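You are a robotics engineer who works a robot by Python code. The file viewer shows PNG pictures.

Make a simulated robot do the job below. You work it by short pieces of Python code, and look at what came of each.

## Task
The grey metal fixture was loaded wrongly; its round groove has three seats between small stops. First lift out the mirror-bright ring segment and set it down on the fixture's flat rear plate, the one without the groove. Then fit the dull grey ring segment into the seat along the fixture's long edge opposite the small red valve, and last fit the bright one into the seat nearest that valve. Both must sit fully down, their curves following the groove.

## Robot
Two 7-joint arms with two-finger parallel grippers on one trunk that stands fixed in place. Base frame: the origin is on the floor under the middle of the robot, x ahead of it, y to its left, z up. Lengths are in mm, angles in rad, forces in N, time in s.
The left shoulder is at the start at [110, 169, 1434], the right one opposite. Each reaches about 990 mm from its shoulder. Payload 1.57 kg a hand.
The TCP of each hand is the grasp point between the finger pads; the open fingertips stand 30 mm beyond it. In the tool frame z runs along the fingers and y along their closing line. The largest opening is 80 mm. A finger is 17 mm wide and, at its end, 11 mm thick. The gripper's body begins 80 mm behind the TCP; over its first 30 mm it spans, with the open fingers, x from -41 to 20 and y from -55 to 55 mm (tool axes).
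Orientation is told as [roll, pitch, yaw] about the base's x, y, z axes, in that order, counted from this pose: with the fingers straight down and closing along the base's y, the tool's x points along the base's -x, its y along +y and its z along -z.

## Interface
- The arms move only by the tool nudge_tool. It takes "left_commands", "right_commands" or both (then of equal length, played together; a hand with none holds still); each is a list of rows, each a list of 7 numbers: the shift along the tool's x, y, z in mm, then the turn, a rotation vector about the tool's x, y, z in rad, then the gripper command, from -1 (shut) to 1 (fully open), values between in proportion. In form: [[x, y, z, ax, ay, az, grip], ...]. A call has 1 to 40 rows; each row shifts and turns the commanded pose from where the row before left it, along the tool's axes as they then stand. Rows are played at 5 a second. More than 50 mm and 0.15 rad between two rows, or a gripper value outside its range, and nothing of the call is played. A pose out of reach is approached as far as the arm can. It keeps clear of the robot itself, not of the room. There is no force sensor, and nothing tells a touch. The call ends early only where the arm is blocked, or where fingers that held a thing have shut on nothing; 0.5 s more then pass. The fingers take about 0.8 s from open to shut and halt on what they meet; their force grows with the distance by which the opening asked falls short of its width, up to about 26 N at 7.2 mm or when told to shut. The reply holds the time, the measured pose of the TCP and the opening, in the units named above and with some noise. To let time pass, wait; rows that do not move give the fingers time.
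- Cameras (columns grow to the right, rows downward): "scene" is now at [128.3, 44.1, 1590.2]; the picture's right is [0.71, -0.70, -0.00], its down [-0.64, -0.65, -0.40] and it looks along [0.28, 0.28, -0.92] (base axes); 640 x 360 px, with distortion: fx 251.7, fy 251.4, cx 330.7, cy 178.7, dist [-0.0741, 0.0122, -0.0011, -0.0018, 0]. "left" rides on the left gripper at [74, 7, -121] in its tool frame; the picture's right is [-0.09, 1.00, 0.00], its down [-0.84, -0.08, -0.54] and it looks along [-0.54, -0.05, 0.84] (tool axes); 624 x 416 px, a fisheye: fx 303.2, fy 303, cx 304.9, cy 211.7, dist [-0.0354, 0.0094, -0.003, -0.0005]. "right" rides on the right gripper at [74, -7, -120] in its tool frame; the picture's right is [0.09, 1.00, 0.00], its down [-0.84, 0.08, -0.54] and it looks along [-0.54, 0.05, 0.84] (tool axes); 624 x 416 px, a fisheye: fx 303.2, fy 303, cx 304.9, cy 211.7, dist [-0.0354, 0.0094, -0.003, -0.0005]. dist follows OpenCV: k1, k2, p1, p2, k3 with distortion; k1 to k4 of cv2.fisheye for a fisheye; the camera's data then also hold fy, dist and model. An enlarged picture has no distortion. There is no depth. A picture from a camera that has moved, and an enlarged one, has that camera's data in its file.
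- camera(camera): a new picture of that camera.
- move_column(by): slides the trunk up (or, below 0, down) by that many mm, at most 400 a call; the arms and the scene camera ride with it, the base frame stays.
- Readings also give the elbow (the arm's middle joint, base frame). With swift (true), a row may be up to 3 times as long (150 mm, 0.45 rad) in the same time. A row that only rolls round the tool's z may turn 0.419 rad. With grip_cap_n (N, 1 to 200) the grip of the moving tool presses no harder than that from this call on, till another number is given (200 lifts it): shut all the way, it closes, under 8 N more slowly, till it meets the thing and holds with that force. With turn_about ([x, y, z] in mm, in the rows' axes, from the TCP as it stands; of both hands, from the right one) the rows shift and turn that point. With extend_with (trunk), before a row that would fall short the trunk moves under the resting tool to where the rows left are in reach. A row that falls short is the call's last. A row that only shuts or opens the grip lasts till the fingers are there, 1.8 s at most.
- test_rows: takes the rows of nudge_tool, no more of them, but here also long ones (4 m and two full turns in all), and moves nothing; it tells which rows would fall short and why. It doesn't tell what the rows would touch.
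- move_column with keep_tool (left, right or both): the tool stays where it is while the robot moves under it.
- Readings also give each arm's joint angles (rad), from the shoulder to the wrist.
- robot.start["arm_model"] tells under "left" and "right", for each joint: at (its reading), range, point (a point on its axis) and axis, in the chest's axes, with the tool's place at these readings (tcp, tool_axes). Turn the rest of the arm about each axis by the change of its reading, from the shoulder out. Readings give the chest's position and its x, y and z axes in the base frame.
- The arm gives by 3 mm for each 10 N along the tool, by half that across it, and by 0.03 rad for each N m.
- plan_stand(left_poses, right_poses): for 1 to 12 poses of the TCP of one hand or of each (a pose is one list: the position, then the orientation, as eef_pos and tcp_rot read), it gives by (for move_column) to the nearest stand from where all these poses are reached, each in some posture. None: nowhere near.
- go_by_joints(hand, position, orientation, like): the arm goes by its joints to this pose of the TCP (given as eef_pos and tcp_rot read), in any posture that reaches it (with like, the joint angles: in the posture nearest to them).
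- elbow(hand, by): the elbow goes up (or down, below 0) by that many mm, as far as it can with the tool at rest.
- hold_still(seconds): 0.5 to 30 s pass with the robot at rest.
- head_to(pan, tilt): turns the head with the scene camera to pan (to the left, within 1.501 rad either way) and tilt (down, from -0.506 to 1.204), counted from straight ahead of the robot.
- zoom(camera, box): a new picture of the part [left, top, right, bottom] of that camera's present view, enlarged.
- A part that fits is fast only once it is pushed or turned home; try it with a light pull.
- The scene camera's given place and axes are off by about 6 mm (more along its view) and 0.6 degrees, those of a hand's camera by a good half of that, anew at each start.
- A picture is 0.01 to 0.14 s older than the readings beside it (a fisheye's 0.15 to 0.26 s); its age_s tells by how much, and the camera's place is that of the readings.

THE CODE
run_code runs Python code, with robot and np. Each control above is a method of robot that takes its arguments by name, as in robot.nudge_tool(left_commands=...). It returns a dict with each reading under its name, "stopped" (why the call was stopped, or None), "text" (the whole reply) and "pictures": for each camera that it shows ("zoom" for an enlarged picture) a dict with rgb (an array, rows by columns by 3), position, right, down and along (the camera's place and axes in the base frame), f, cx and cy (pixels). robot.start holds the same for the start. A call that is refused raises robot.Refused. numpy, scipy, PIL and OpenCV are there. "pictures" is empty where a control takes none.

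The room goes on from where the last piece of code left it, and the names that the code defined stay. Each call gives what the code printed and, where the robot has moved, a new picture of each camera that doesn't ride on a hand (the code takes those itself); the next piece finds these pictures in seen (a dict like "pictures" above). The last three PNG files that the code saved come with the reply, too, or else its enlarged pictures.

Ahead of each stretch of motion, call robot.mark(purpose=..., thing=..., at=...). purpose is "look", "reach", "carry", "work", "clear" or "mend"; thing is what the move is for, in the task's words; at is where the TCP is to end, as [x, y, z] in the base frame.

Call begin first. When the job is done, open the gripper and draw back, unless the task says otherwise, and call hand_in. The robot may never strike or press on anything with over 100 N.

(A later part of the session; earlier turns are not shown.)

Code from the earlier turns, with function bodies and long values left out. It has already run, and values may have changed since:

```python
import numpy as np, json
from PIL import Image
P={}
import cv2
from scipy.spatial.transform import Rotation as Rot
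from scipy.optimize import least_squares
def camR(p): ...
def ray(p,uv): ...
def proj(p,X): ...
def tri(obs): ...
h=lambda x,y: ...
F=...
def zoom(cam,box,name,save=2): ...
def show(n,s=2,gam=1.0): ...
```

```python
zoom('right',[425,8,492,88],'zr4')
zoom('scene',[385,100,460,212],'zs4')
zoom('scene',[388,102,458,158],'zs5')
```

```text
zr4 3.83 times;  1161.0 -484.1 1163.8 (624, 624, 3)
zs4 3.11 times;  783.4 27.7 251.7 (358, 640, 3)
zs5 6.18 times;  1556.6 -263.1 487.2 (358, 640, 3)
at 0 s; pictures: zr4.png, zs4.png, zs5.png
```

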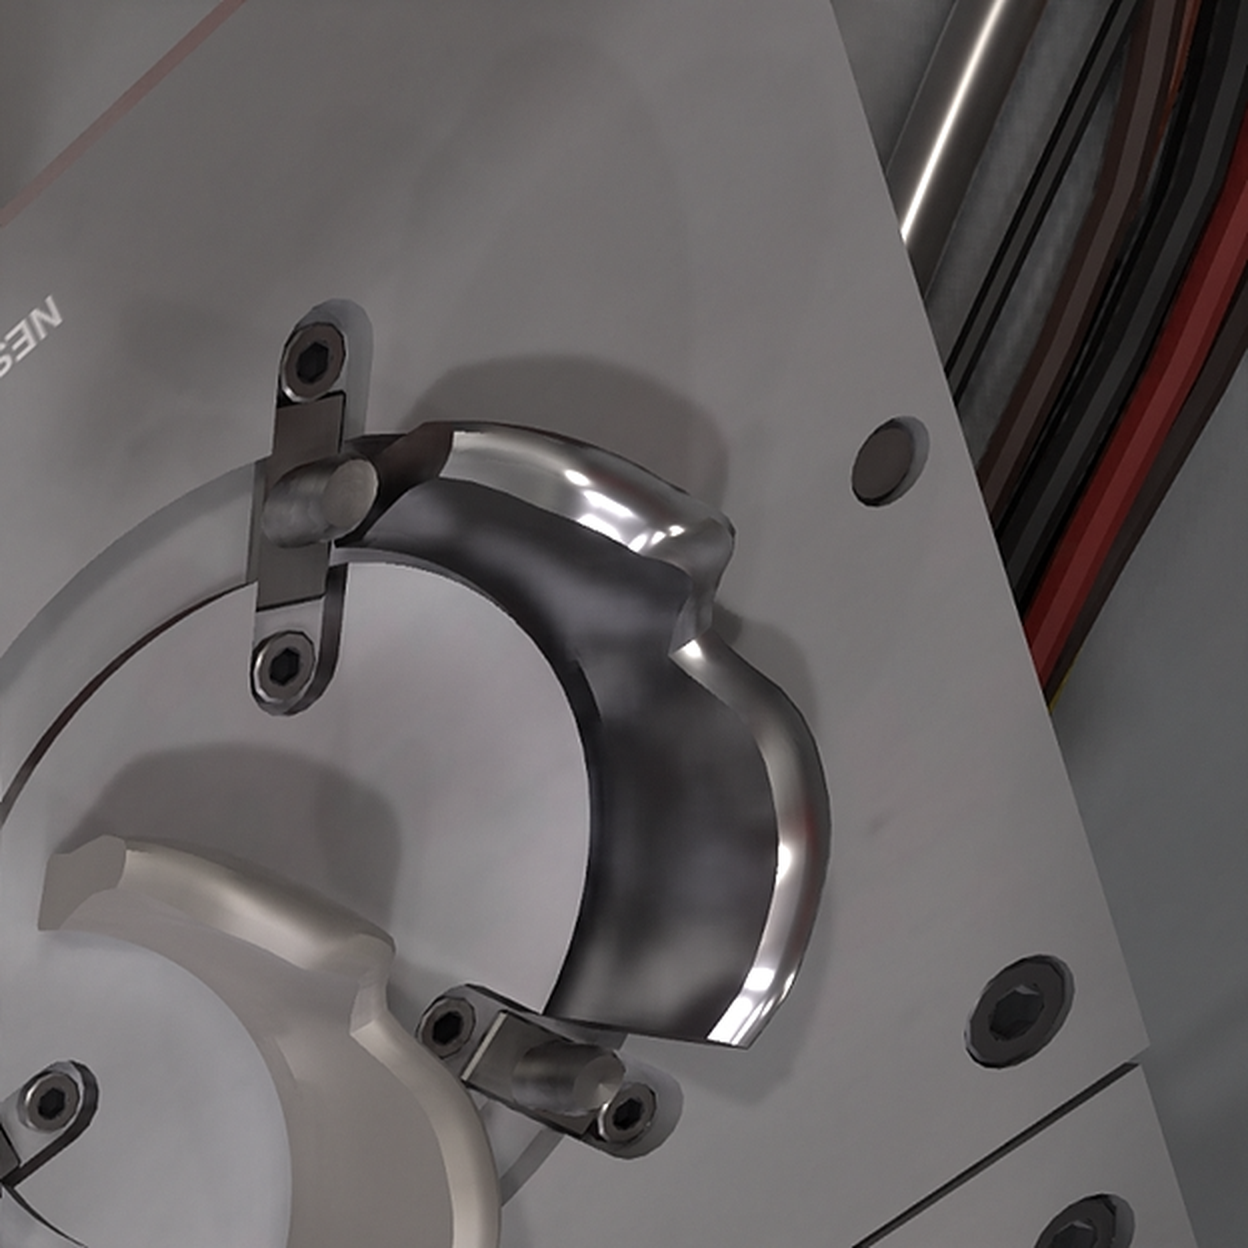

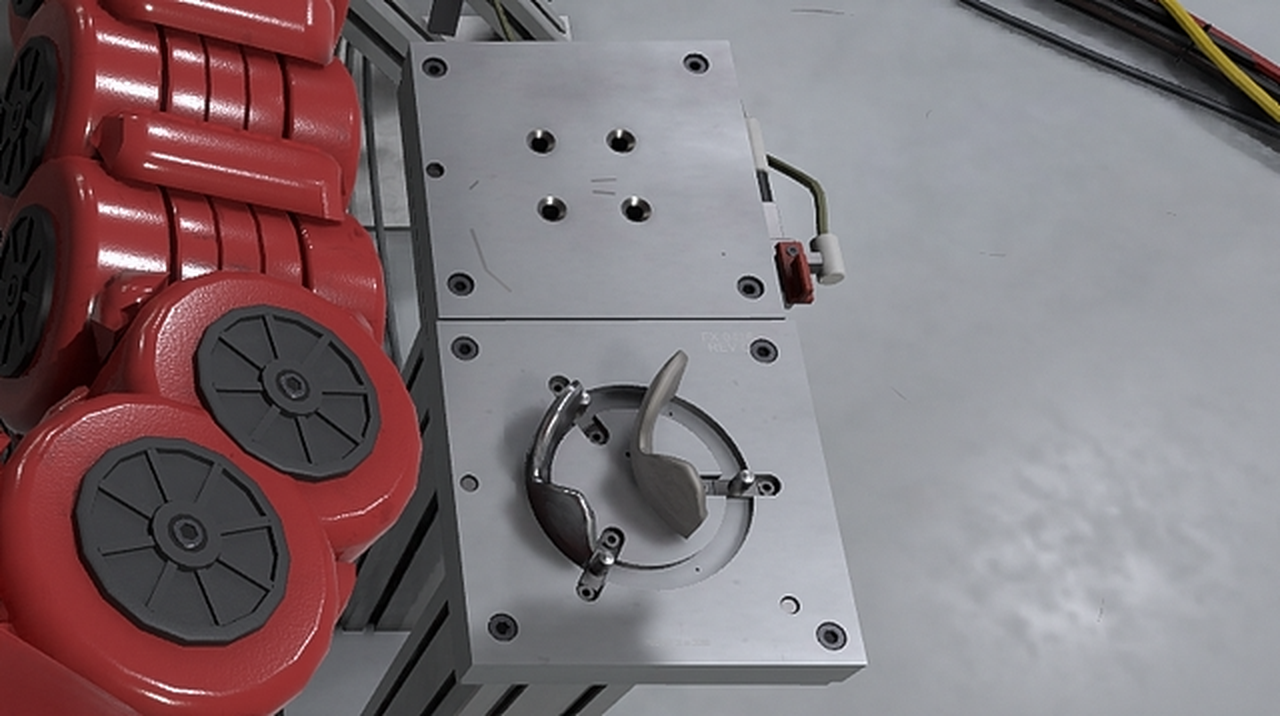

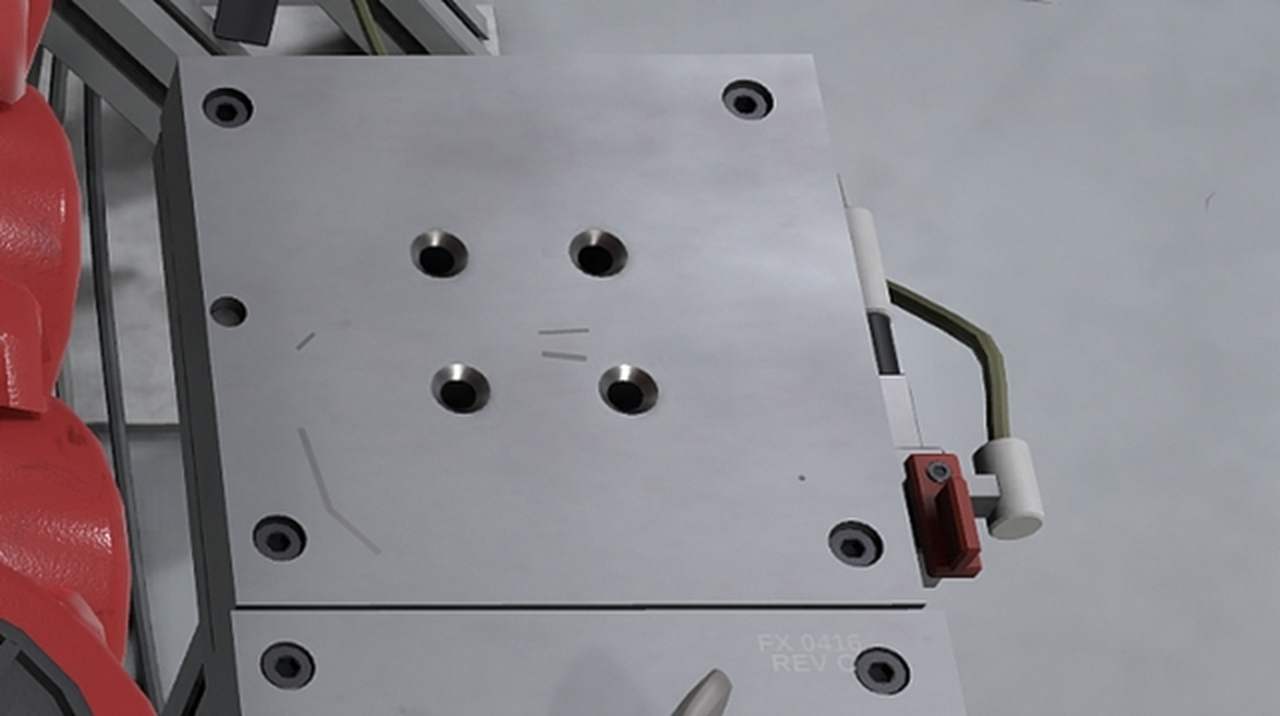

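```python
for n in P:
    if n.startswith('zs') or n=='z0': P[n]['st']='S0'
    if n.startswith('zl'): P[n]['st']='L0'
    if n.startswith('zr'): P[n]['st']='R0'
O={
'a':[('zs4',472,664),('zl2',300,234),('zr2',457,535)],
'b':[('zs4',866,662),('zl1',176,763),('zr2',130,838)],
'c':[('zs5',232,611),('zl2',858,611),('zr1',1013,908)],
'd':[('zs5',945,611),('zl1',1043,1203)],
'e':[('zs5',179,57),('zl2',1217,858),('zr2',627,1098)],
'f':[('zs5',812,55),('zl2',1012,1066),('zr2',392,1221)],
'pin1':[('zs3',924,374),('zl3',489,985),('zr3',119,866)],
'pin2':[('zs3',535,600),('zr4',349,494)],
'pin3':[('zs3',473,159),('zl3',995,778),('zr3',988,704),('zr4',598,1078)],
'g1':[('zs3',785,632),('zl3',286,609.5),('zr3',87,304)],
'g2':[('zs3',712.5,202.5),('zr3',455,1008)],
'cen':[('zs3',595,314),('zl3',789,750)],
's1i':[('zl3',595,852),('zr3',224,729)],
's1o':[('zs3',978,405),('zl3',535,1016),('zr1',104,1055)],
's2i':[('zs3',548,550),('zl3',466,448),('zr3',548,120),('zr4',285,667)],
's2o':[('zs3',478,695),('zl3',250,190),('zr4',314,362)],
's3i':[('zs3',507,266),('zr3',776,623),('zr4',447,1027)],
's3o':[('zs3',401,130),('zl3',1169,755),('zr3',1029,743),('zr4',629,1111)],
'A':[('zs1',303,690),('zl1',433,119),('zr1',633,92)],
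'B':[('zs1',1042,709),('zl1',262,754),('zr2',166,839)],
'C':[('zs1',217,63),('zr4',1017,1012),('zl2',799,608)],
'D':[('zs1',890,68),('zl1',995,1118),('zr2',297,1034)],
'E':[('zs5',279,539),('zr1',964,1045),('zl2',888,670)],
'G':[('zs5',855,545),('zl1',1146,1196),('zr2',323,1074)],
'H':[('zs5',227,109),('zl2',1169,855),('zr2',603,1091)],
'I':[('zs5',747,101),('zl2',1006,1032),('zr2',407,1198)],
}
groups=[['a','b','c','d','cen'],['e','f'],['pin1','pin2','pin3'],['g1','g2'],['s1i','s1o','s2i','s2o','s3i','s3o'],['A','B','C','D'],['E','G','H','I']]
names=list(O); sts=['S0','L0','R0']
X0=np.array([tri([(n,h(u,v)) for n,u,v in O[k]])[0] for k in names])
def adj(p,d):
    q=dict(p);R=Rot.from_rotvec(d[3:6]).as_matrix()@camR(p)
    q['position']=p['position']+d[:3];q['right'],q['down'],q['along']=R.T;return q
def res(x,verbose=False):
    D={s:x[6*i:6*i+6] for i,s in enumerate(sts)};X=dict(zip(names,x[18:].reshape(-1,3)))
    r=[]
    Q={n:adj(P[n],D[P[n]['st']]) for n in P if 'st' in P[n]}
    for k in names:
        for n,u,v in O[k]:
            e=(proj(Q[n],X[k])-h(u,v));r+=list(e/(1.0 if len(k)==1 else .6))
            if verbose and np.abs(e).max()>0.8:print(k,n,e)
    for s in sts:
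        sp,sr=(4,.006) if s=='S0' else (2,.004)
        r+=list(D[s][:3]/sp)+list(D[s][3:]/sr)
    for g in groups:
        z=np.array([X[k][2] for k in g]);r+=list((z-z.mean())/.15)
    return np.array(r)
sol=least_squares(res,np.r_[np.zeros(18),X0.ravel()],loss='soft_l1',x_scale='jac')
res(sol.x,True)
D0={s:sol.x[6*i:6*i+6] for i,s in enumerate(sts)}
for s in sts:print(s,D0[s][:3],np.degrees(D0[s][3:]))
X=dict(zip(names,sol.x[18:].reshape(-1,3)))
for k in names:print(k,X[k])
Q={n:adj(P[n],D0[P[n]['st']]) for n in P if 'st' in P[n]}
C=np.mean([X[k] for k in ['pin1','pin2','pin3']],0);print(C,np.mean([X[k] for k in groups[4]],0))
for k in names:
    d=X[k]-C;print(k,np.hypot(*d[:2]).round(2),np.degrees(np.arctan2(d[1],d[0])).round(2))
```

```text
b zs4 [0.86 2.34]
b zr2 [ 1.18 -0.85]
c zs5 [-0.83 -1.05]
f zr2 [-0.49  1.39]
pin3 zr3 [-0.36 -1.11]
pin3 zr4 [-0.06  2.6 ]
s2i zs3 [ 0.92 -0.52]
A zr1 [0.88 0.14]
B zs1 [-0.05  1.66]
S0 [ 0.44 -4.4   9.19] [ 0.19  0.25 -0.  ]
L0 [-0.3  -0.65 -3.32] [-0.19  0.04 -0.03]
R0 [0.19 1.86 0.87] [-0.09  0.06 -0.12]
a [471.33  68.92 768.16]
b [624.78 -84.65 768.16]
c [625.22 223.79 768.16]
d [778.75  70.25 768.14]
e [774.82 371.51 768.49]
f [923.8  224.19 768.5 ]
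pin1 [664.51  29.55 780.81]
pin2 [567.46  55.1  780.79]
pin3 [638.11 126.21 780.92]
g1 [608.57  14.88 761.23]
g2 [678.53  85.28 761.26]
cen [635.11  86.42 768.15]
s1i [649.84  43.7  764.92]
s1o [677.12  17.21 764.87]
s2i [587.04  60.25 764.92]
s2o [550.73  50.68 764.93]
s3i [632.7  106.57 764.91]
s3o [642.31 142.89 765.01]
A [499.61  70.37 768.36]
B [624.44 -60.96 768.43]
C [621.84 198.62 768.39]
D [747.19  71.04 768.41]
E [654.79 229.04 768.47]
G [778.27 102.82 768.5 ]
H [769.96 346.44 768.48]
I [893.34 227.85 768.48]
[623.36  70.29 780.84] [623.29  70.22 764.93]
a 152.03 -179.49
b 154.94 -89.47
c 153.51 89.31
d 155.39 -0.02
e 337.15 63.31
f 337.57 27.13
pin1 57.9 -44.71
pin2 57.93 -164.8
pin3 57.84 75.22
g1 57.34 -104.95
g2 57.17 15.21
cen 19.96 53.94
s1i 37.52 -45.12
s1o 75.55 -44.63
s2i 37.68 -164.55
s2o 75.24 -164.89
s3i 37.46 75.56
s3o 75.03 75.37
A 123.76 179.96
B 131.25 -89.53
C 128.35 90.68
D 123.83 0.35
E 161.83 78.8
G 158.29 11.86
H 312.66 62.04
I 312.59 30.27
at 0 s; pictures: none, as the robot has not moved
```

```python
C=np.array([623.3,70.25]);Z0=768.2
def ortho(p,z,cen=C,half=90,s=7,gam=1):
    n=int(2*half*s);j,i=np.meshgrid(np.arange(n),np.arange(n))
    # picture up = +x, picture left = +y
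    W=np.stack([cen[0]+half-i/s,cen[1]+half-j/s,np.full(i.shape,z)],-1)
    uv=proj(p,W).astype(np.float32)
    a=cv2.remap(p['rgb'],uv[...,0],uv[...,1],cv2.INTER_CUBIC)
    if gam!=1:a=(255*(a/255.)**gam).astype(np.uint8)
    return a
def o2p(xy,cen=C,half=90,s=7):
    xy=np.asarray(xy);return np.stack([(cen[1]+half-xy[...,1])*s,(cen[0]+half-xy[...,0])*s],-1)
def onplane(p,uv,z):
    o,d=ray(p,uv);return o+d*(z-o[2])/d[2]
def poly(a,pts,col,th=1,closed=False):
    cv2.polylines(a,[np.round(np.asarray(pts)*16).astype(np.int32)],closed,col,th,cv2.LINE_AA,4)
def arc(c,r,a0=0,a1=360,z=None,n=120):
    t=np.radians(np.linspace(a0,a1,n));xy=np.stack([c[0]+r*np.cos(t),c[1]+r*np.sin(t)],-1)
    return xy if z is None else np.c_[xy,np.full(n,z)]
for n in ['zs3','zl3','zr1']:
    a=ortho(Q[n],Z0,gam=.8)
    for r in (50,65):
        for a0 in range(0,360,10):poly(a,o2p(arc(C,r,a0,a0+3)),(255,0,0))
    Image.fromarray(a).save('o_'+n+'.png')
```

```text
at 0 s; pictures: o_zs3.png, o_zl3.png, o_zr1.png
```

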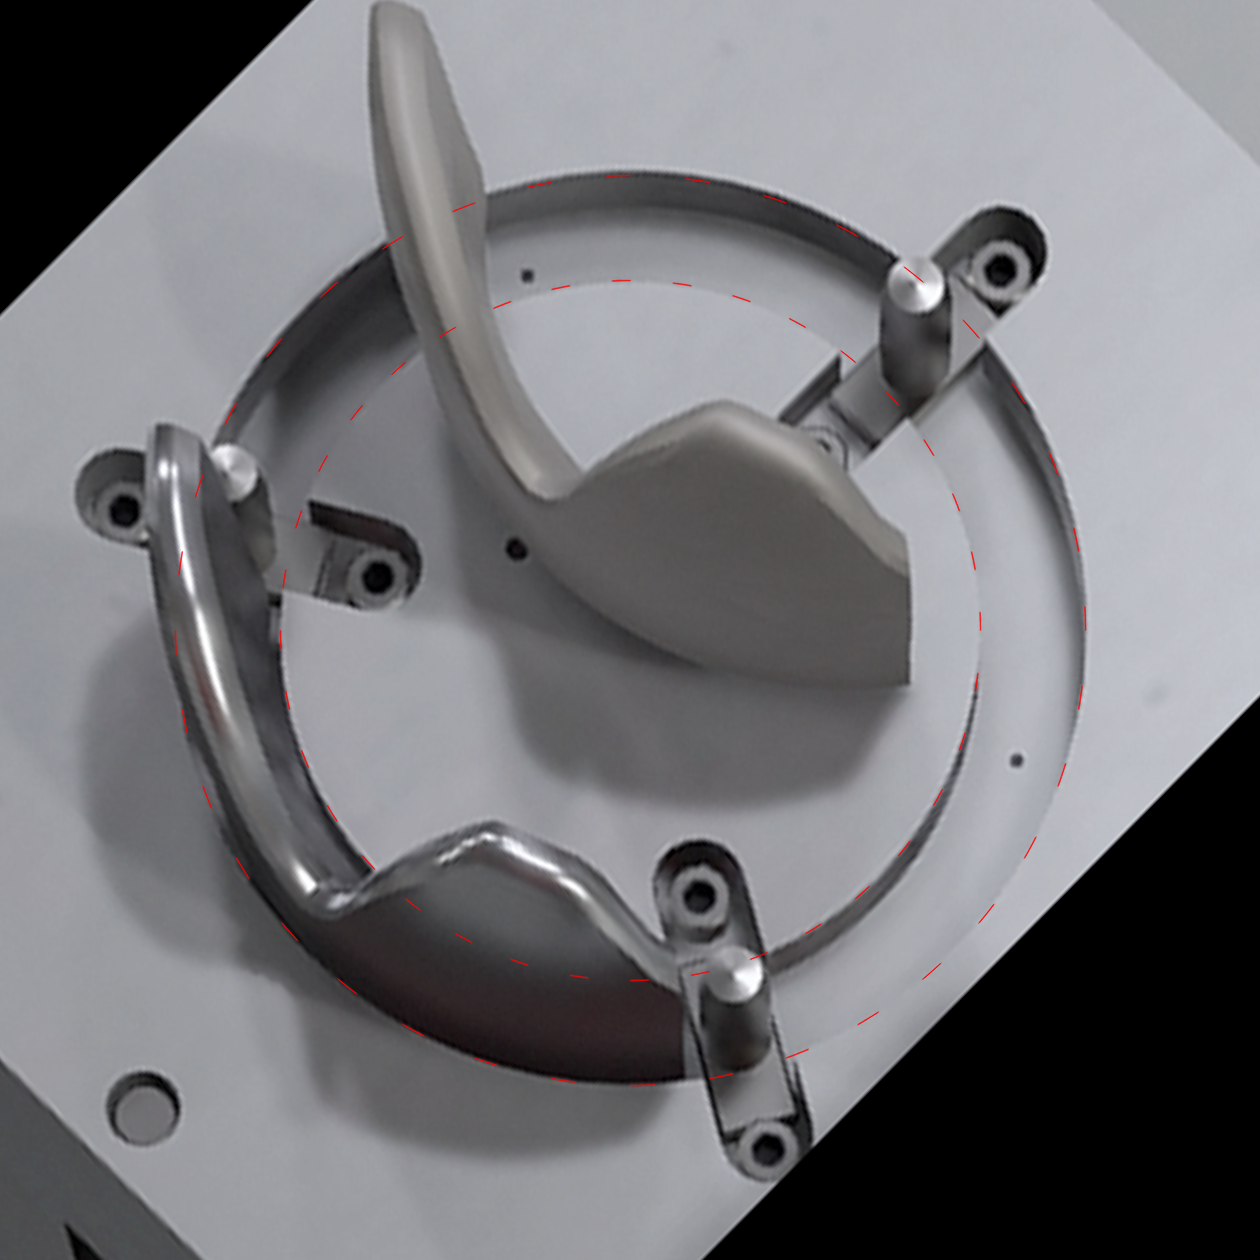

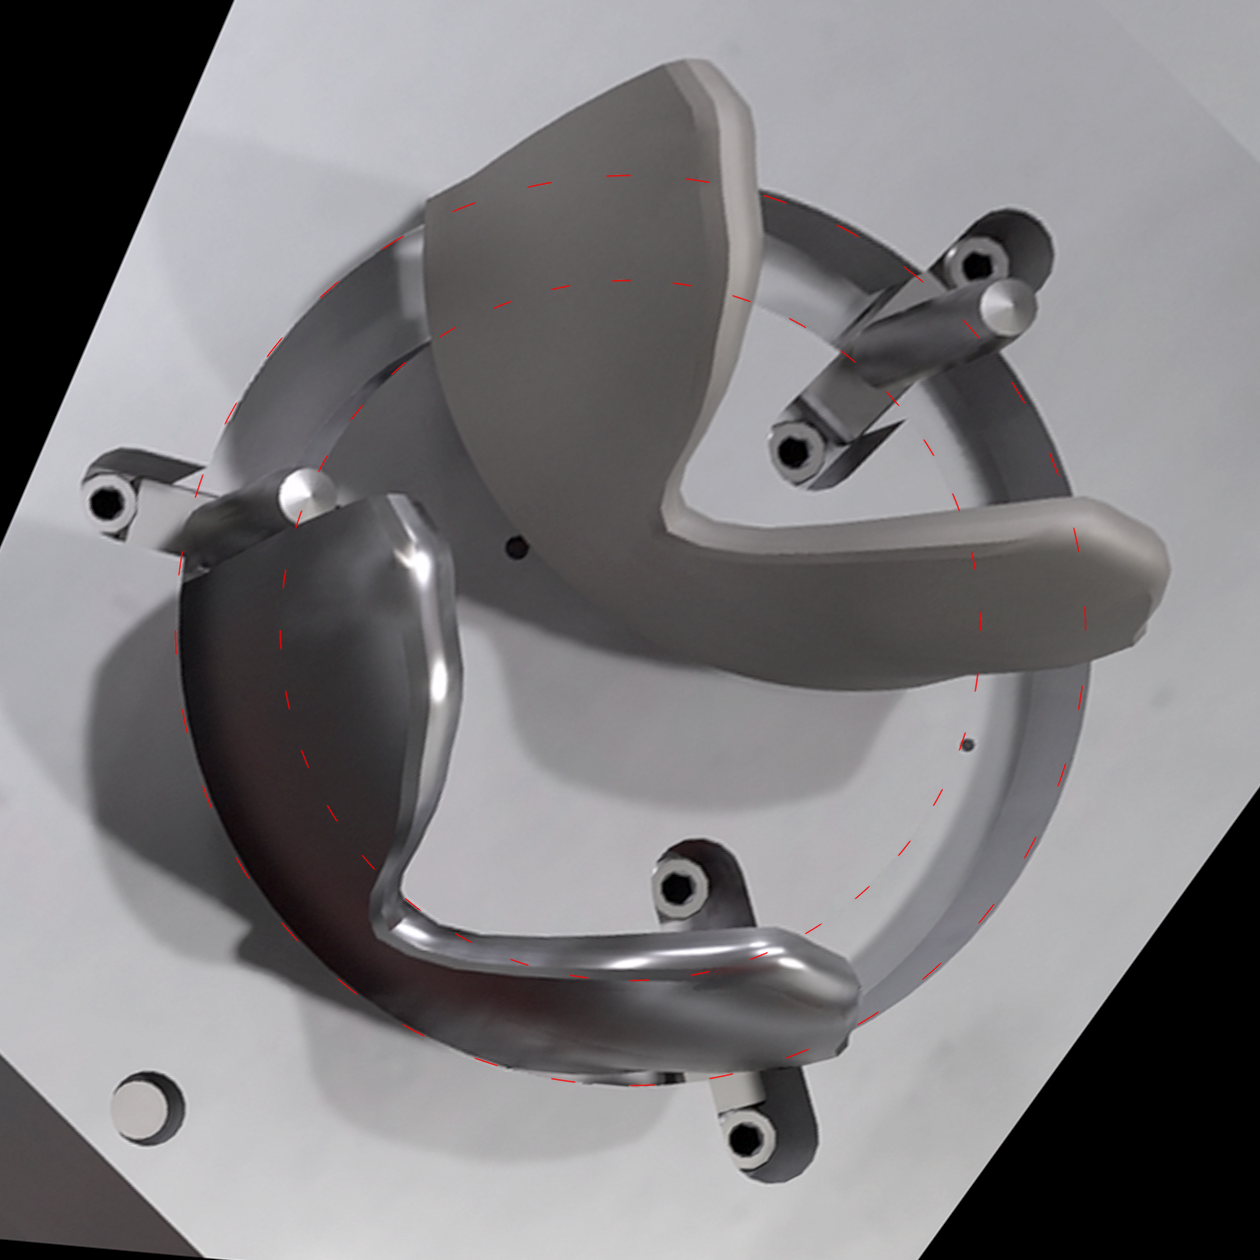

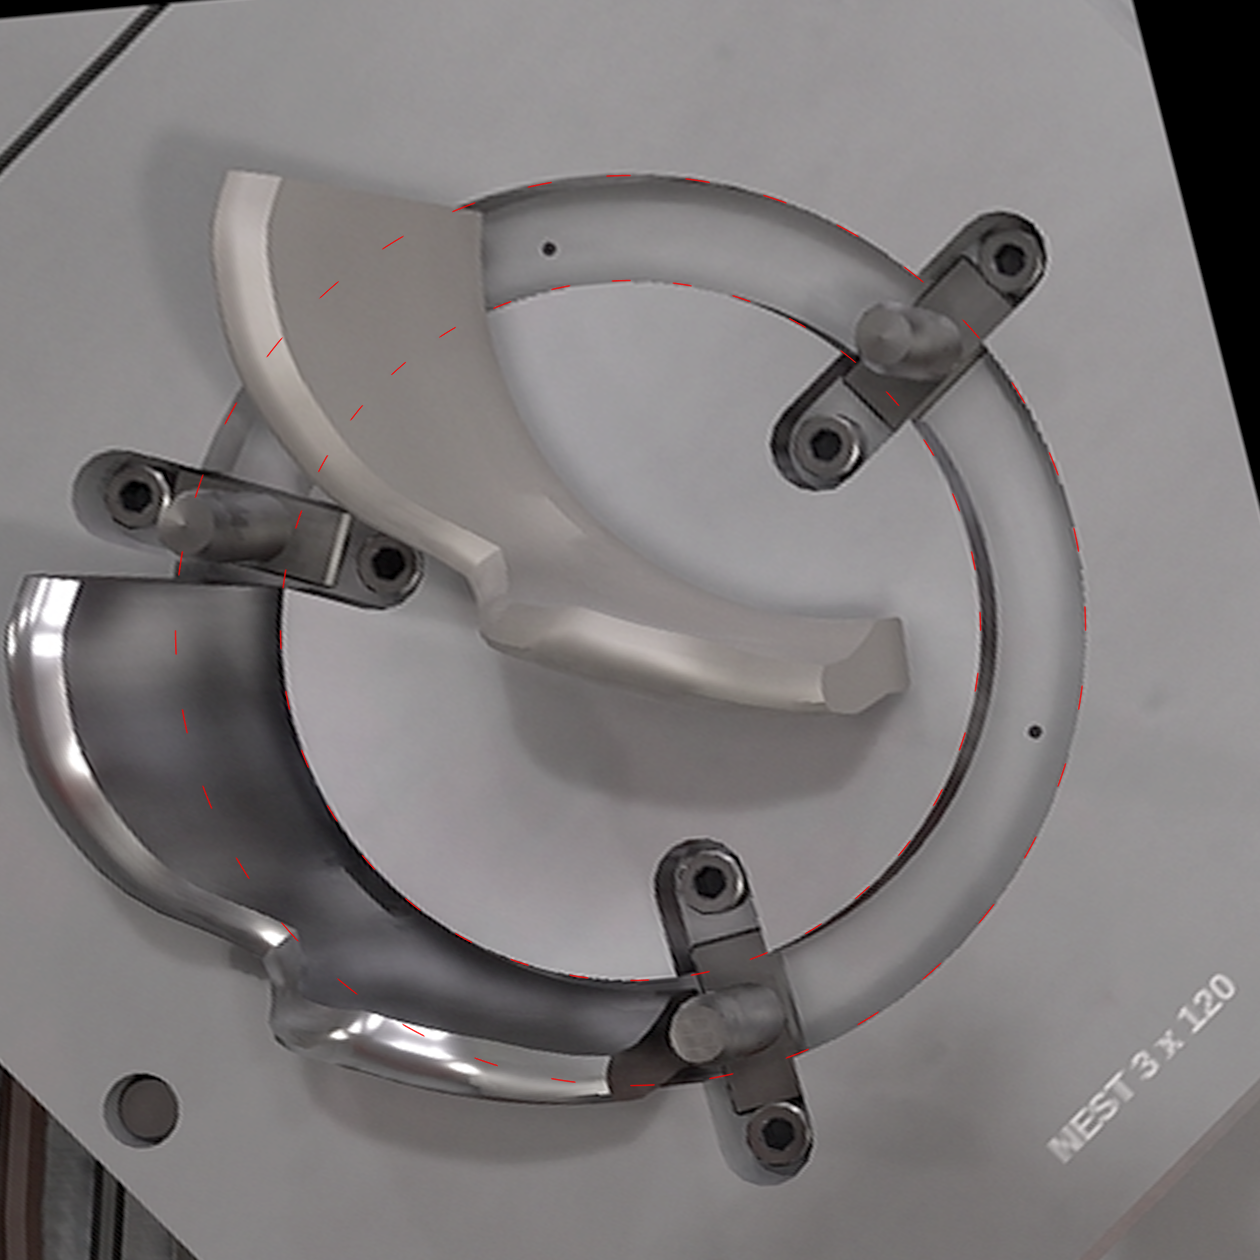

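```python
def p2o(px,cen=C,half=90,s=7):
    px=np.asarray(px,float);return np.stack([cen[0]+half-px[...,1]/s,cen[1]+half-px[...,0]/s],-1)
inn=p2o([(482,212),(486,305),(500,375),(535,460),(585,530),(660,585),(750,615),(830,621),(899,617)])
out=p2o([(427,202),(423,260),(432,345),(470,455),(527,545),(600,615),(700,665),(908,684),(820,686),(600,612)])
s=least_squares(lambda x:np.r_[np.linalg.norm(inn-x[:2],axis=1)-x[2],np.linalg.norm(out-x[:2],axis=1)-x[3]],[680,40,52,62]);print(s.x,s.fun)
cD=s.x[:2]
def pol(Xp,c):
    d=np.asarray(Xp)[:2]-c;return np.array([np.hypot(*d),np.degrees(np.arctan2(d[1],d[0]))%360])
for q in [inn[0],inn[-1],out[0],out[7]]:print(q,pol(q,cD))
def T(*o):
    return tri([(Q[n],h(u,v)) for n,u,v in o])
def To(*o):
    ob=[]
    for n,u,v in o:
        ob.append((Q[n],proj(Q[n],np.r_[p2o((u,v)),Z0])))
    return tri(ob)
for nm,o in {'dull far top out':[('zs3',373,5),('zl3',666,63),('zr1',228,171)],
 'dull far top in':[('zs3',422,12),('zl3',712,62),('zr1',281,177)],
 'dull near top out':[('zs3',909,577),('zl3',1135,646),('zr1',853,713)],
 'dull near top in':[('zs3',905,535),('zr1',828,655)],
 'dull saddle out':[('zs3',545,500),('zl3',668,531),('zr1',470,566)],
 'dull saddle in':[('zs3',583,471),('zl3',688,503),('zr1',498,548)],
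 'dull peak near':[('zs3',725,402),('zl3',1085,498)],
 }.items():
    x,e=To(*o);print(nm,x,e,pol(x,cD),x[2]-Z0)
for nm,o in {'br far top out':[('zs3',155,426),('zl3',370,497),('zr1',24,576)],
 'br far top in':[('zs3',200,432),('zl3',412,497),('zr1',81,580)],
 'br near top out':[('zs3',682,995),('zl3',840,1054),('zr1',632,1099)],
 'br saddle out':[('zs3',325,918),('zl3',378,930),('zr1',265,952)],
 'br saddle in':[('zs3',360,885),('zl3',402,895),('zr1',298,930)],
 'br peak near':[('zs3',492,823),('zl3',780,928)],
 }.items():
    x,e=To(*o);print(nm,x,e,pol(x,C),x[2]-Z0+7)
```

```text
[674.32  40.88  50.52  59.02] [ 0.73 -0.37 -0.41  0.06  0.77  0.64 -0.13 -0.78 -0.53  0.22 -0.05 -0.45 -0.67 -0.24  0.32  0.25  0.62  0.04 -0.03]
[683.01  91.39] [51.25 80.24]
[625.16  31.82] [ 49.99 190.44]
[684.44  99.25] [59.24 80.16]
[615.59  30.54] [ 59.64 189.99]
dull far top out [683.18 103.42 809.97] [0.17 0.05 0.15] [63.17 81.94] 41.766716698026926
dull far top in [682.96  96.98 809.28] [0.14 0.66 0.53] [56.76 81.25] 41.079088430989714
dull near top out [613.07  29.18 796.28] [1.69 0.21 1.62] [ 62.36 190.81] 28.07696117366811
dull near top in [620.2   31.25 795.48] [0. 0.] [ 54.98 190.09] 27.275405478865764
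dull saddle out [631.34  82.31 787.13] [1.31 0.13 1.39] [ 59.7  136.06] 18.92904457266434
dull saddle in [634.88  78.13 786.79] [2.03 0.88 1.54] [ 54.26 136.64] 18.592033071876926
dull peak near [626.27  55.71 815.01] [0.07 0.07] [ 50.29 162.85] 46.81100661956316
br far top out [630.84 134.42 802.27] [0.38 0.23 0.24] [64.62 83.3 ] 41.071594636549094
br far top in [630.76 128.09 801.04] [0.15 0.46 0.56] [58.32 82.65] 39.83850871802872
br near top out [559.88  61.29 789.18] [0.95 0.37 0.85] [ 64.05 188.04] 27.97720282294881
br saddle out [578.03 114.53 778.65] [2.09 0.63 1.72] [ 63.33 135.64] 17.445392593430483
br saddle in [582.27 110.11 778.31] [2.26 1.55 1.77] [ 57.2  135.82] 17.113005511326037
br peak near [573.55  87.46 808.24] [0.29 0.29] [ 52.64 160.92] 47.0401673367536
at 0 s; pictures: none, as the robot has not moved
```

```python
R0=np.diag([-1.,1,-1])
def rpy2R(r):return Rot.from_euler('xyz',r).as_matrix()@R0
def R2rpy(R):return Rot.from_matrix(R@R0.T).as_euler('xyz')
def yawR(d):return rpy2R([0,0,np.radians(d)])
def dirv(d):return np.array([np.cos(np.radians(d)),np.sin(np.radians(d))])
def rows_from(p,R,poses):
    rows=[]
    for p1,R1,g in poses:
        rows.append([float(v) for v in np.r_[R.T@(p1-p),Rot.from_matrix(R.T@R1).as_rotvec(),g]]);p,R=p1,R1
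    return rows
U=dirv(45.2);V=dirv(135.2)
for u,v in [(439,254),(598,253),(461,388),(628,389),(945,520)]:
    x=onplane(Q['zs5'],h(u,v),768.5)[:2]-C;print('hole',x@U,x@V)
gB=C+58*V;gD=cD+55*V;gR=C+180*U+12*V;gF=C+58*dirv(15.2)
way=[(gB,870,45.2),(gB,801,45.2),(gB,870,45.2),(gR,870,45.2),(gR,808,45.2),(gR,870,45.2),(gD,870,45),(gD,808,45),(gB,850,45),(gR,808,45.2),(gR,860,45.2),(gF,860,-74.8),(gF,801,-74.8),(gF,950,-74.8)]
st=robot.start
for hand in ['left','right']:
    rows=rows_from(np.array(st[hand+'_eef_pos']),rpy2R(st[hand+'_tcp_rot']),[(np.r_[xy,z],yawR(y),0) for xy,z,y in way])
    print(hand,robot.test_rows(**{hand+'_commands':rows})['text'])
    print(robot.plan_stand(**{hand+'_poses':[[*map(float,xy),z,0,0,float(np.radians(y))] for xy,z,y in way[1:13]]})['text'])
```

```text
hole 241.18906325088204 27.892932965396167
hole 241.52608997051956 -23.1862587667215
hole 190.05062183826874 26.994647578388047
hole 189.64778908892222 -25.461279491853418
hole 141.64049795857696 -116.26724984735425
left left hand would fall short: row 1, 2, 3, 4, 5, 6, 7, 10, 11, 12, 13 (row 1: joint 3, 6 at its end (1 is at the shoulder); short by 323.0 mm and 0.785 rad; another posture of the arm reaches the last pose; with extend_with the robot looks for a place from which the rows are in reach)
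by: None
right right hand would fall short: row 4, 5, 6, 7, 8, 10, 11, 12, 13, 14 (row 4: the arm can't take that pose from this posture; short by 143.0 mm and 0.0 rad; no clear posture reaches the last pose from here; it does with the tool turned by [0.227, -0.122, 0.0] rad about the base axes; with extend_with the robot looks for a place from which the rows are in reach)
by: None
at 0 s; pictures: scene
```

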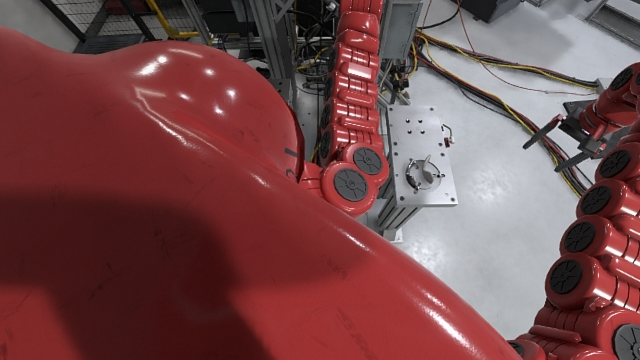

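```python
AM=robot.start['arm_model']
chest0=np.array(st['chest position']);chestR=np.array(st['chest axes']).T
def fk(hand,q,dz=0,all=False):
    m=AM[hand];R=np.eye(3);t=np.zeros(3);pts=[]
    for i in range(7):
        a=np.array(m['axis'][i]);p=np.array(m['point'][i]);pts.append(R@p+t)
        Ri=cv2.Rodrigues(a*(q[i]-m['at'][i]))[0]
        t=t+R@(p-Ri@p);R=R@Ri
    c=chest0+[0,0,dz]
    pos=c+chestR@(R@m['tcp']+t);Rt=chestR@R@np.array(m['tool_axes']).T
    if all:return pos,Rt,np.array([c+chestR@p for p in pts])
    return pos,Rt
for hd in AM:
    print(fk(hd,AM[hd]['at'],all=True),st[hd+'_eef_pos'])
def ik(hand,p,R,q0,dz=0,w=0.02):
    rg=np.array(AM[hand]['range']);q0=np.clip(q0,rg[:,0]+1e-4,rg[:,1]-1e-4)
    def f(q):
        a,b=fk(hand,q,dz);return np.r_[a-p,200*cv2.Rodrigues(b@R.T)[0].ravel(),w*(q-q0)]
    s=least_squares(f,q0,bounds=(rg[:,0],rg[:,1]),max_nfev=60);return s.x,np.linalg.norm(s.fun[:6])
rng=np.random.default_rng(0)
import time;t0=time.time()
for hd in AM:
  rg=np.array(AM[hd]['range'])
  for dz in [0,-100,-200]:
    o=[]
    for nm,(xy,z,y) in dict(Bup=way[0],B=way[1],Rup=way[3],R=way[4],Dup=way[6],D=way[7],Fup=way[11],F=way[12]).items():
        best=ik(hd,np.r_[xy,z],yawR(y),np.array(AM[hd]['at']),dz)
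        for k in range(3):
            if best[1]<.5:break
            b=ik(hd,np.r_[xy,z],yawR(y),rng.uniform(rg[:,0],rg[:,1])*.6,dz)
            if b[1]<best[1]:best=b
        o.append(f'{nm}:{best[1]:.0f}')
    print(hd,dz,o,time.time()-t0)
```

```text
(array([ 588.45,  400.  , 1024.3 ]), array([[-1., -0.,  0.],
       [-0.,  1., -0.],
       [-0., -0., -1.]]), array([[ 111.32,  170.18, 1433.29],
       [ 168.23,  143.23, 1254.5 ],
       [ 269.7 ,  133.45, 1215.16],
       [ 430.73,  290.63, 1241.97],
       [ 472.31,  319.66, 1269.12],
       [ 588.18,  400.19, 1239.3 ],
       [ 588.28,  400.17, 1179.3 ]])) [590.7, 400.0, 1021.7]
(array([ 698.6 , -127.82, 1095.98]), array([[-1.,  0.,  0.],
       [ 0.,  1.,  0.],
       [-0.,  0., -1.]]), array([[ 111.46, -168.62, 1433.29],
       [ 184.02, -201.26, 1270.65],
       [ 293.84, -230.01, 1273.39],
       [ 511.47, -175.61, 1316.43],
       [ 561.15, -162.98, 1342.66],
       [ 698.03, -128.04, 1310.99],
       [ 698.23, -127.96, 1250.98]])) [700.3, -127.8, 1094.9]
left 0 ['Bup:0', 'B:0', 'Rup:49', 'R:66', 'Dup:0', 'D:0', 'Fup:13', 'F:30'] 0.39191198348999023
left -100 ['Bup:0', 'B:0', 'Rup:34', 'R:42', 'Dup:0', 'D:0', 'Fup:0', 'F:4'] 0.6946115493774414
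left -200 ['Bup:0', 'B:0', 'Rup:31', 'R:31', 'Dup:0', 'D:0', 'Fup:0', 'F:0'] 0.9696359634399414
right 0 ['Bup:0', 'B:0', 'Rup:107', 'R:124', 'Dup:0', 'D:18', 'Fup:31', 'F:49'] 1.4773619174957275
right -100 ['Bup:0', 'B:0', 'Rup:88', 'R:98', 'Dup:0', 'D:0', 'Fup:12', 'F:22'] 1.9087421894073486
right -200 ['Bup:0', 'B:0', 'Rup:83', 'R:85', 'Dup:0', 'D:0', 'Fup:7', 'F:8'] 2.347993850708008
at 0 s; pictures: none, as the robot has not moved
```

```python
gR=C+172*U+70*V;print(gR)
rg=np.array(AM['left']['range']);mid=rg.mean(1);hw=(rg[:,1]-rg[:,0])/2
def ikc(p,R,dz,q0=None):
    def f(q):
        a,b=fk('left',q,dz);return np.r_[a-p,200*cv2.Rodrigues(b@R.T)[0].ravel(),.5*((q-mid)/hw)**3]
    s=least_squares(f,np.array([0,.3,0,.2,0,-.5,0]) if q0 is None else q0,bounds=(rg[:,0],rg[:,1]),max_nfev=400);return s.x,np.linalg.norm(s.fun[:6])
K=dict(Bup=(gB,870,45.2),B=(gB,801,45.2),Rup=(gR,865,45.2),R=(gR,808,45.2),D=(gD,808,45),Fup=(gF,860,-74.8),F=(gF,801,-74.8),Fclear=(gF,920,-74.8))
for dz in [-120,-160,-200,-240]:
    print(dz)
    for nm,(xy,z,y) in K.items():
        q,e=ikc(np.r_[xy,z],yawR(y),dz);print('  ',nm,q,round(e,1),fk('left',q,dz,True)[2][[2,3]].round().tolist())
print(robot.plan_stand(left_poses=[[*map(float,xy),z,0,0,float(np.radians(y))] for xy,z,y in K.values()])['text'])
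```

```text
[694.83 241.62]
-120
   Bup [ 0.14  0.57 -0.25 -0.13  0.08 -0.4   1.11] 0.0 [[270.0, 227.0, 1150.0], [467.0, 149.0, 1233.0]]
   B [-0.04  0.52 -0.12 -0.13 -0.01 -0.34  1.07] 0.0 [[279.0, 198.0, 1133.0], [491.0, 138.0, 1183.0]]
   Rup [-0.08  0.43  0.11  0.17  0.06 -0.65  0.68] 2.9 [[276.0, 192.0, 1106.0], [501.0, 221.0, 1101.0]]
   R [-0.08  0.4   0.11  0.17  0.08 -0.61  0.69] 9.1 [[273.0, 192.0, 1096.0], [495.0, 222.0, 1065.0]]
   D [-0.02  0.47 -0.15 -0.   -0.05 -0.47  1.12] 0.0 [[277.0, 201.0, 1118.0], [491.0, 129.0, 1140.0]]
   Fup [-0.33  0.48  0.09  0.07  0.03 -0.57 -1.15] 0.0 [[279.0, 149.0, 1120.0], [502.0, 114.0, 1142.0]]
   F [-0.35  0.39  0.11  0.17  0.09 -0.61 -1.13] 1.0 [[272.0, 149.0, 1094.0], [494.0, 118.0, 1060.0]]
   Fclear [-0.28  0.52  0.05  0.06  0.   -0.6  -1.13] 0.0 [[281.0, 157.0, 1134.0], [498.0, 118.0, 1188.0]]
-160
   Bup [ 0.39  0.59 -0.4  -0.07  0.14 -0.48  1.18] 0.0 [[250.0, 265.0, 1115.0], [439.0, 170.0, 1198.0]]
   B [ 0.04  0.55 -0.18 -0.14  0.03 -0.37  1.09] 0.0 [[276.0, 211.0, 1103.0], [480.0, 143.0, 1175.0]]
   Rup [-0.08  0.46  0.11  0.17  0.05 -0.68  0.68] 1.1 [[278.0, 192.0, 1074.0], [503.0, 221.0, 1086.0]]
   R [-0.08  0.42  0.11  0.17  0.07 -0.64  0.69] 4.3 [[275.0, 192.0, 1063.0], [500.0, 221.0, 1050.0]]
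   D [ 0.16  0.48 -0.28  0.04 -0.07 -0.53  1.18] 0.0 [[270.0, 230.0, 1081.0], [478.0, 145.0, 1111.0]]
   Fup [-0.32  0.51  0.08  0.06  0.01 -0.59 -1.14] 0.0 [[280.0, 150.0, 1090.0], [499.0, 115.0, 1135.0]]
   F [-0.35  0.46  0.1   0.09  0.04 -0.57 -1.15] 0.0 [[278.0, 146.0, 1073.0], [502.0, 113.0, 1083.0]]
   Fclear [-0.35  0.55  0.1   0.06 -0.01 -0.63 -1.15] 0.0 [[280.0, 146.0, 1102.0], [493.0, 114.0, 1171.0]]
-200
   Bup [ 0.58  0.59 -0.51  0.02  0.16 -0.58  1.24] 0.0 [[230.0, 290.0, 1074.0], [419.0, 190.0, 1149.0]]
   B [ 0.22  0.58 -0.3  -0.11  0.1  -0.42  1.13] 0.0 [[265.0, 239.0, 1072.0], [458.0, 155.0, 1156.0]]
   Rup [-0.08  0.5   0.1   0.14  0.02 -0.68  0.67] 1.9 [[280.0, 191.0, 1047.0], [502.0, 219.0, 1085.0]]
   R [-0.08  0.45  0.11  0.17  0.05 -0.67  0.68] 1.6 [[277.0, 192.0, 1031.0], [502.0, 221.0, 1035.0]]
   D [ 0.16  0.52 -0.28  0.02 -0.01 -0.55  1.18] 0.0 [[270.0, 230.0, 1053.0], [475.0, 146.0, 1104.0]]
   Fup [-0.35  0.54  0.1   0.06 -0.01 -0.61 -1.15] 0.0 [[280.0, 146.0, 1058.0], [495.0, 113.0, 1121.0]]
   F [-0.29  0.49  0.06  0.06  0.01 -0.58 -1.13] 0.0 [[280.0, 156.0, 1045.0], [501.0, 117.0, 1080.0]]
   Fclear [-0.35  0.56  0.1   0.09 -0.02 -0.68 -1.16] 0.0 [[279.0, 146.0, 1066.0], [490.0, 114.0, 1143.0]]
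-240
   Bup [ 0.62  0.6  -0.51  0.05  0.21 -0.63  1.26] 0.0 [[225.0, 293.0, 1039.0], [413.0, 196.0, 1118.0]]
   B [ 0.45  0.59 -0.44 -0.04  0.15 -0.51  1.2 ] 0.0 [[244.0, 273.0, 1035.0], [432.0, 176.0, 1116.0]]
   Rup [-0.08  0.54  0.1   0.11 -0.01 -0.68  0.67] 5.7 [[280.0, 191.0, 1019.0], [496.0, 217.0, 1082.0]]
   R [-0.08  0.48  0.1   0.15  0.03 -0.68  0.67] 1.2 [[279.0, 191.0, 1002.0], [503.0, 219.0, 1029.0]]
   D [ 0.17  0.55 -0.28  0.02  0.04 -0.58  1.18] 0.0 [[269.0, 233.0, 1022.0], [469.0, 149.0, 1089.0]]
   Fup [-0.35  0.55  0.1   0.07 -0.02 -0.65 -1.16] 0.0 [[279.0, 146.0, 1024.0], [491.0, 114.0, 1099.0]]
   F [-0.34  0.52  0.1   0.06 -0.   -0.6  -1.15] 0.0 [[280.0, 146.0, 1015.0], [497.0, 113.0, 1070.0]]
   Fclear [-0.36  0.59  0.1   0.07 -0.05 -0.68 -1.16] 7.2 [[277.0, 145.0, 1036.0], [479.0, 115.0, 1135.0]]
by: None
at 0 s; pictures: scene
```

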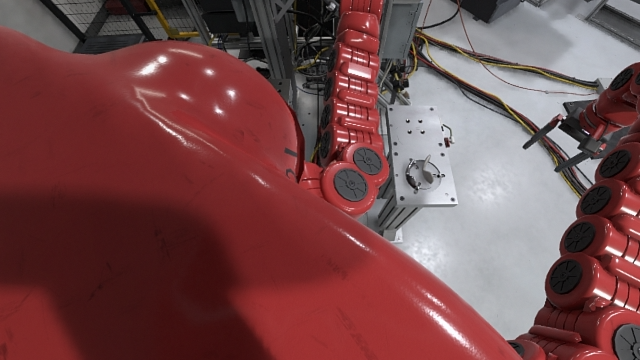

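```python
def handR(yaw,tilt=8,roll=0):
    # tilt>0: fingers lean toward the yaw direction
    return rpy2R(np.radians([roll,-tilt,yaw]))
def tcp_for(xy,ztip,R,hc=8):
    # point of the finger axis hc above the tip lies over xy; centre of tip at ztip
    zt=R[:,2];p=np.r_[xy,0]-zt*(30-hc);p[2]=ztip-30*zt[2];return p
K=dict(Bup=(gB,840,45.2),B=(gB,771,45.2),Rup=(gR,840,45.2),R=(gR,778,45.2),Dup=(gD,840,45),D=(gD,778,45),Fup=(gF,830,-74.8),F=(gF,771,-74.8),Fclear=(gF,890,-74.8))
for tilt in [6,10]:
  for dz in [-100,-150]:
    print(tilt,dz)
    for nm,(xy,z,y) in K.items():
        R=handR(y,tilt);q,e=ikc(tcp_for(xy,z,R),R,dz);print('  ',nm,q,round(e,1),fk('left',q,dz,True)[2][[2,3]].round().tolist())
  print(robot.plan_stand(left_poses=[[*map(float,tcp_for(xy,z,handR(y,tilt))),*map(float,R2rpy(handR(y,tilt)))] for xy,z,y in K.values()])['text'])
zoom('left',[400,0,624,230],'zl5')
zoom('right',[500,20,624,200],'zr5')
```

```text
6 -100
   Bup [ 0.03  0.57 -0.23 -0.16 -0.05 -0.34  1.23] 0.0 [[276.0, 210.0, 1168.0], [468.0, 121.0, 1247.0]]
   B [-0.05  0.5  -0.17 -0.14 -0.15 -0.3   1.26] 0.0 [[279.0, 197.0, 1148.0], [486.0, 114.0, 1189.0]]
   Rup [ 0.16  0.39 -0.12  0.23 -0.19 -0.67  0.75] 0.0 [[262.0, 230.0, 1114.0], [486.0, 216.0, 1081.0]]
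   R [-0.11  0.39  0.1   0.14  0.01 -0.56  0.72] 0.0 [[273.0, 186.0, 1115.0], [496.0, 206.0, 1083.0]]
   Dup [ 0.3   0.36 -0.47  0.21 -0.55 -0.66  1.1 ] 0.0 [[248.0, 248.0, 1105.0], [435.0, 121.0, 1091.0]]
   D [ 0.11  0.43 -0.29  0.03 -0.25 -0.48  1.27] 0.0 [[269.0, 223.0, 1127.0], [473.0, 125.0, 1132.0]]
   Fup [ 0.05  0.41 -0.15  0.18 -0.01 -0.63 -1.07] 0.0 [[270.0, 212.0, 1119.0], [488.0, 156.0, 1097.0]]
   F [-0.3   0.4   0.11  0.12  0.18 -0.55 -1.19] 0.0 [[274.0, 156.0, 1117.0], [498.0, 137.0, 1089.0]]
   Fclear [ 0.1   0.47 -0.18  0.13  0.04 -0.63 -1.03] 0.0 [[273.0, 221.0, 1139.0], [491.0, 163.0, 1161.0]]
6 -150
   Bup [ 0.33  0.6  -0.41 -0.1   0.07 -0.43  1.26] 0.0 [[256.0, 255.0, 1128.0], [434.0, 145.0, 1214.0]]
   B [-0.04  0.55 -0.17 -0.16 -0.08 -0.32  1.22] 0.0 [[279.0, 198.0, 1113.0], [477.0, 115.0, 1184.0]]
   Rup [ 0.27  0.44 -0.19  0.19 -0.19 -0.67  0.79] 0.0 [[260.0, 246.0, 1079.0], [486.0, 225.0, 1081.0]]
   R [ 0.11  0.38 -0.07  0.24 -0.15 -0.67  0.74] 0.0 [[264.0, 221.0, 1060.0], [486.0, 214.0, 1017.0]]
   Dup [ 0.19  0.54 -0.33  0.   -0.08 -0.53  1.26] 0.0 [[269.0, 235.0, 1108.0], [461.0, 133.0, 1169.0]]
   D [ 0.29  0.35 -0.46  0.2  -0.54 -0.65  1.11] 0.0 [[248.0, 248.0, 1054.0], [436.0, 122.0, 1037.0]]
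   Fup [ 0.11  0.44 -0.2   0.18 -0.01 -0.67 -1.04] 0.0 [[270.0, 222.0, 1078.0], [488.0, 161.0, 1079.0]]
   F [ 0.03  0.41 -0.14  0.17 -0.   -0.62 -1.08] 0.0 [[270.0, 210.0, 1069.0], [489.0, 156.0, 1047.0]]
   Fclear [-0.04  0.54 -0.08  0.06  0.11 -0.6  -1.08] 0.0 [[279.0, 198.0, 1110.0], [491.0, 155.0, 1177.0]]
by: -100.0
10 -100
   Bup [ 0.1   0.57 -0.31 -0.16 -0.11 -0.33  1.36] 0.0 [[273.0, 221.0, 1167.0], [456.0, 111.0, 1244.0]]
   B [-0.01  0.5  -0.24 -0.15 -0.26 -0.29  1.43] 0.0 [[278.0, 204.0, 1147.0], [476.0, 102.0, 1187.0]]
   Rup [ 0.23  0.37 -0.2   0.26 -0.35 -0.68  0.73] 0.0 [[255.0, 239.0, 1108.0], [475.0, 202.0, 1066.0]]
   R [ 0.18  0.37 -0.15  0.18 -0.26 -0.57  0.81] 0.0 [[258.0, 232.0, 1108.0], [479.0, 209.0, 1064.0]]
   Dup [ 0.27  0.33 -0.5   0.24 -0.74 -0.67  1.04] 0.0 [[247.0, 243.0, 1097.0], [421.0, 99.0, 1077.0]]
   D [ 0.25  0.32 -0.45  0.18 -0.64 -0.59  1.15] 0.0 [[246.0, 240.0, 1096.0], [429.0, 110.0, 1062.0]]
   Fup [ 0.13  0.4  -0.19  0.19  0.02 -0.63 -1.08] 0.0 [[265.0, 225.0, 1116.0], [483.0, 172.0, 1091.0]]
   F [-0.03  0.37 -0.06  0.18  0.11 -0.58 -1.14] 0.0 [[268.0, 199.0, 1108.0], [487.0, 164.0, 1060.0]]
   Fclear [ 0.19  0.43 -0.23  0.19  0.03 -0.67 -1.04] 0.0 [[265.0, 235.0, 1127.0], [484.0, 177.0, 1127.0]]
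10 -150
   Bup [ 0.31  0.61 -0.43 -0.11  0.02 -0.41  1.33] 0.0 [[257.0, 253.0, 1130.0], [426.0, 131.0, 1217.0]]
   B [-0.03  0.55 -0.22 -0.17 -0.17 -0.3   1.36] 0.0 [[278.0, 200.0, 1113.0], [469.0, 101.0, 1184.0]]
   Rup [ 0.26  0.51 -0.19  0.06 -0.16 -0.55  0.89] 0.0 [[263.0, 247.0, 1099.0], [484.0, 221.0, 1142.0]]
   R [ 0.27  0.38 -0.22  0.22 -0.34 -0.64  0.78] 0.0 [[253.0, 245.0, 1060.0], [474.0, 208.0, 1025.0]]
   Dup [ 0.33  0.5  -0.46  0.06 -0.24 -0.58  1.33] 0.0 [[257.0, 257.0, 1096.0], [444.0, 136.0, 1139.0]]
   D [ 0.25  0.32 -0.49  0.24 -0.74 -0.66  1.04] 0.0 [[246.0, 240.0, 1045.0], [420.0, 97.0, 1019.0]]
   Fup [ 0.05  0.5  -0.12  0.05  0.14 -0.55 -1.1 ] 0.0 [[276.0, 213.0, 1098.0], [495.0, 173.0, 1138.0]]
   F [ 0.12  0.39 -0.18  0.19  0.02 -0.62 -1.09] 0.0 [[265.0, 223.0, 1065.0], [484.0, 171.0, 1036.0]]
   Fclear [ 0.03  0.55 -0.1   0.04  0.17 -0.58 -1.1 ] 0.0 [[277.0, 209.0, 1112.0], [489.0, 172.0, 1181.0]]
by: -100.0
zl5 0.91 times;  276.7 30.4 593.3 (624, 624, 3)
zr5 0.98 times;  297.4 -13.9 637.5 (624, 624, 3)
at 0 s; pictures: scene, zl5.png, zr5.png
```

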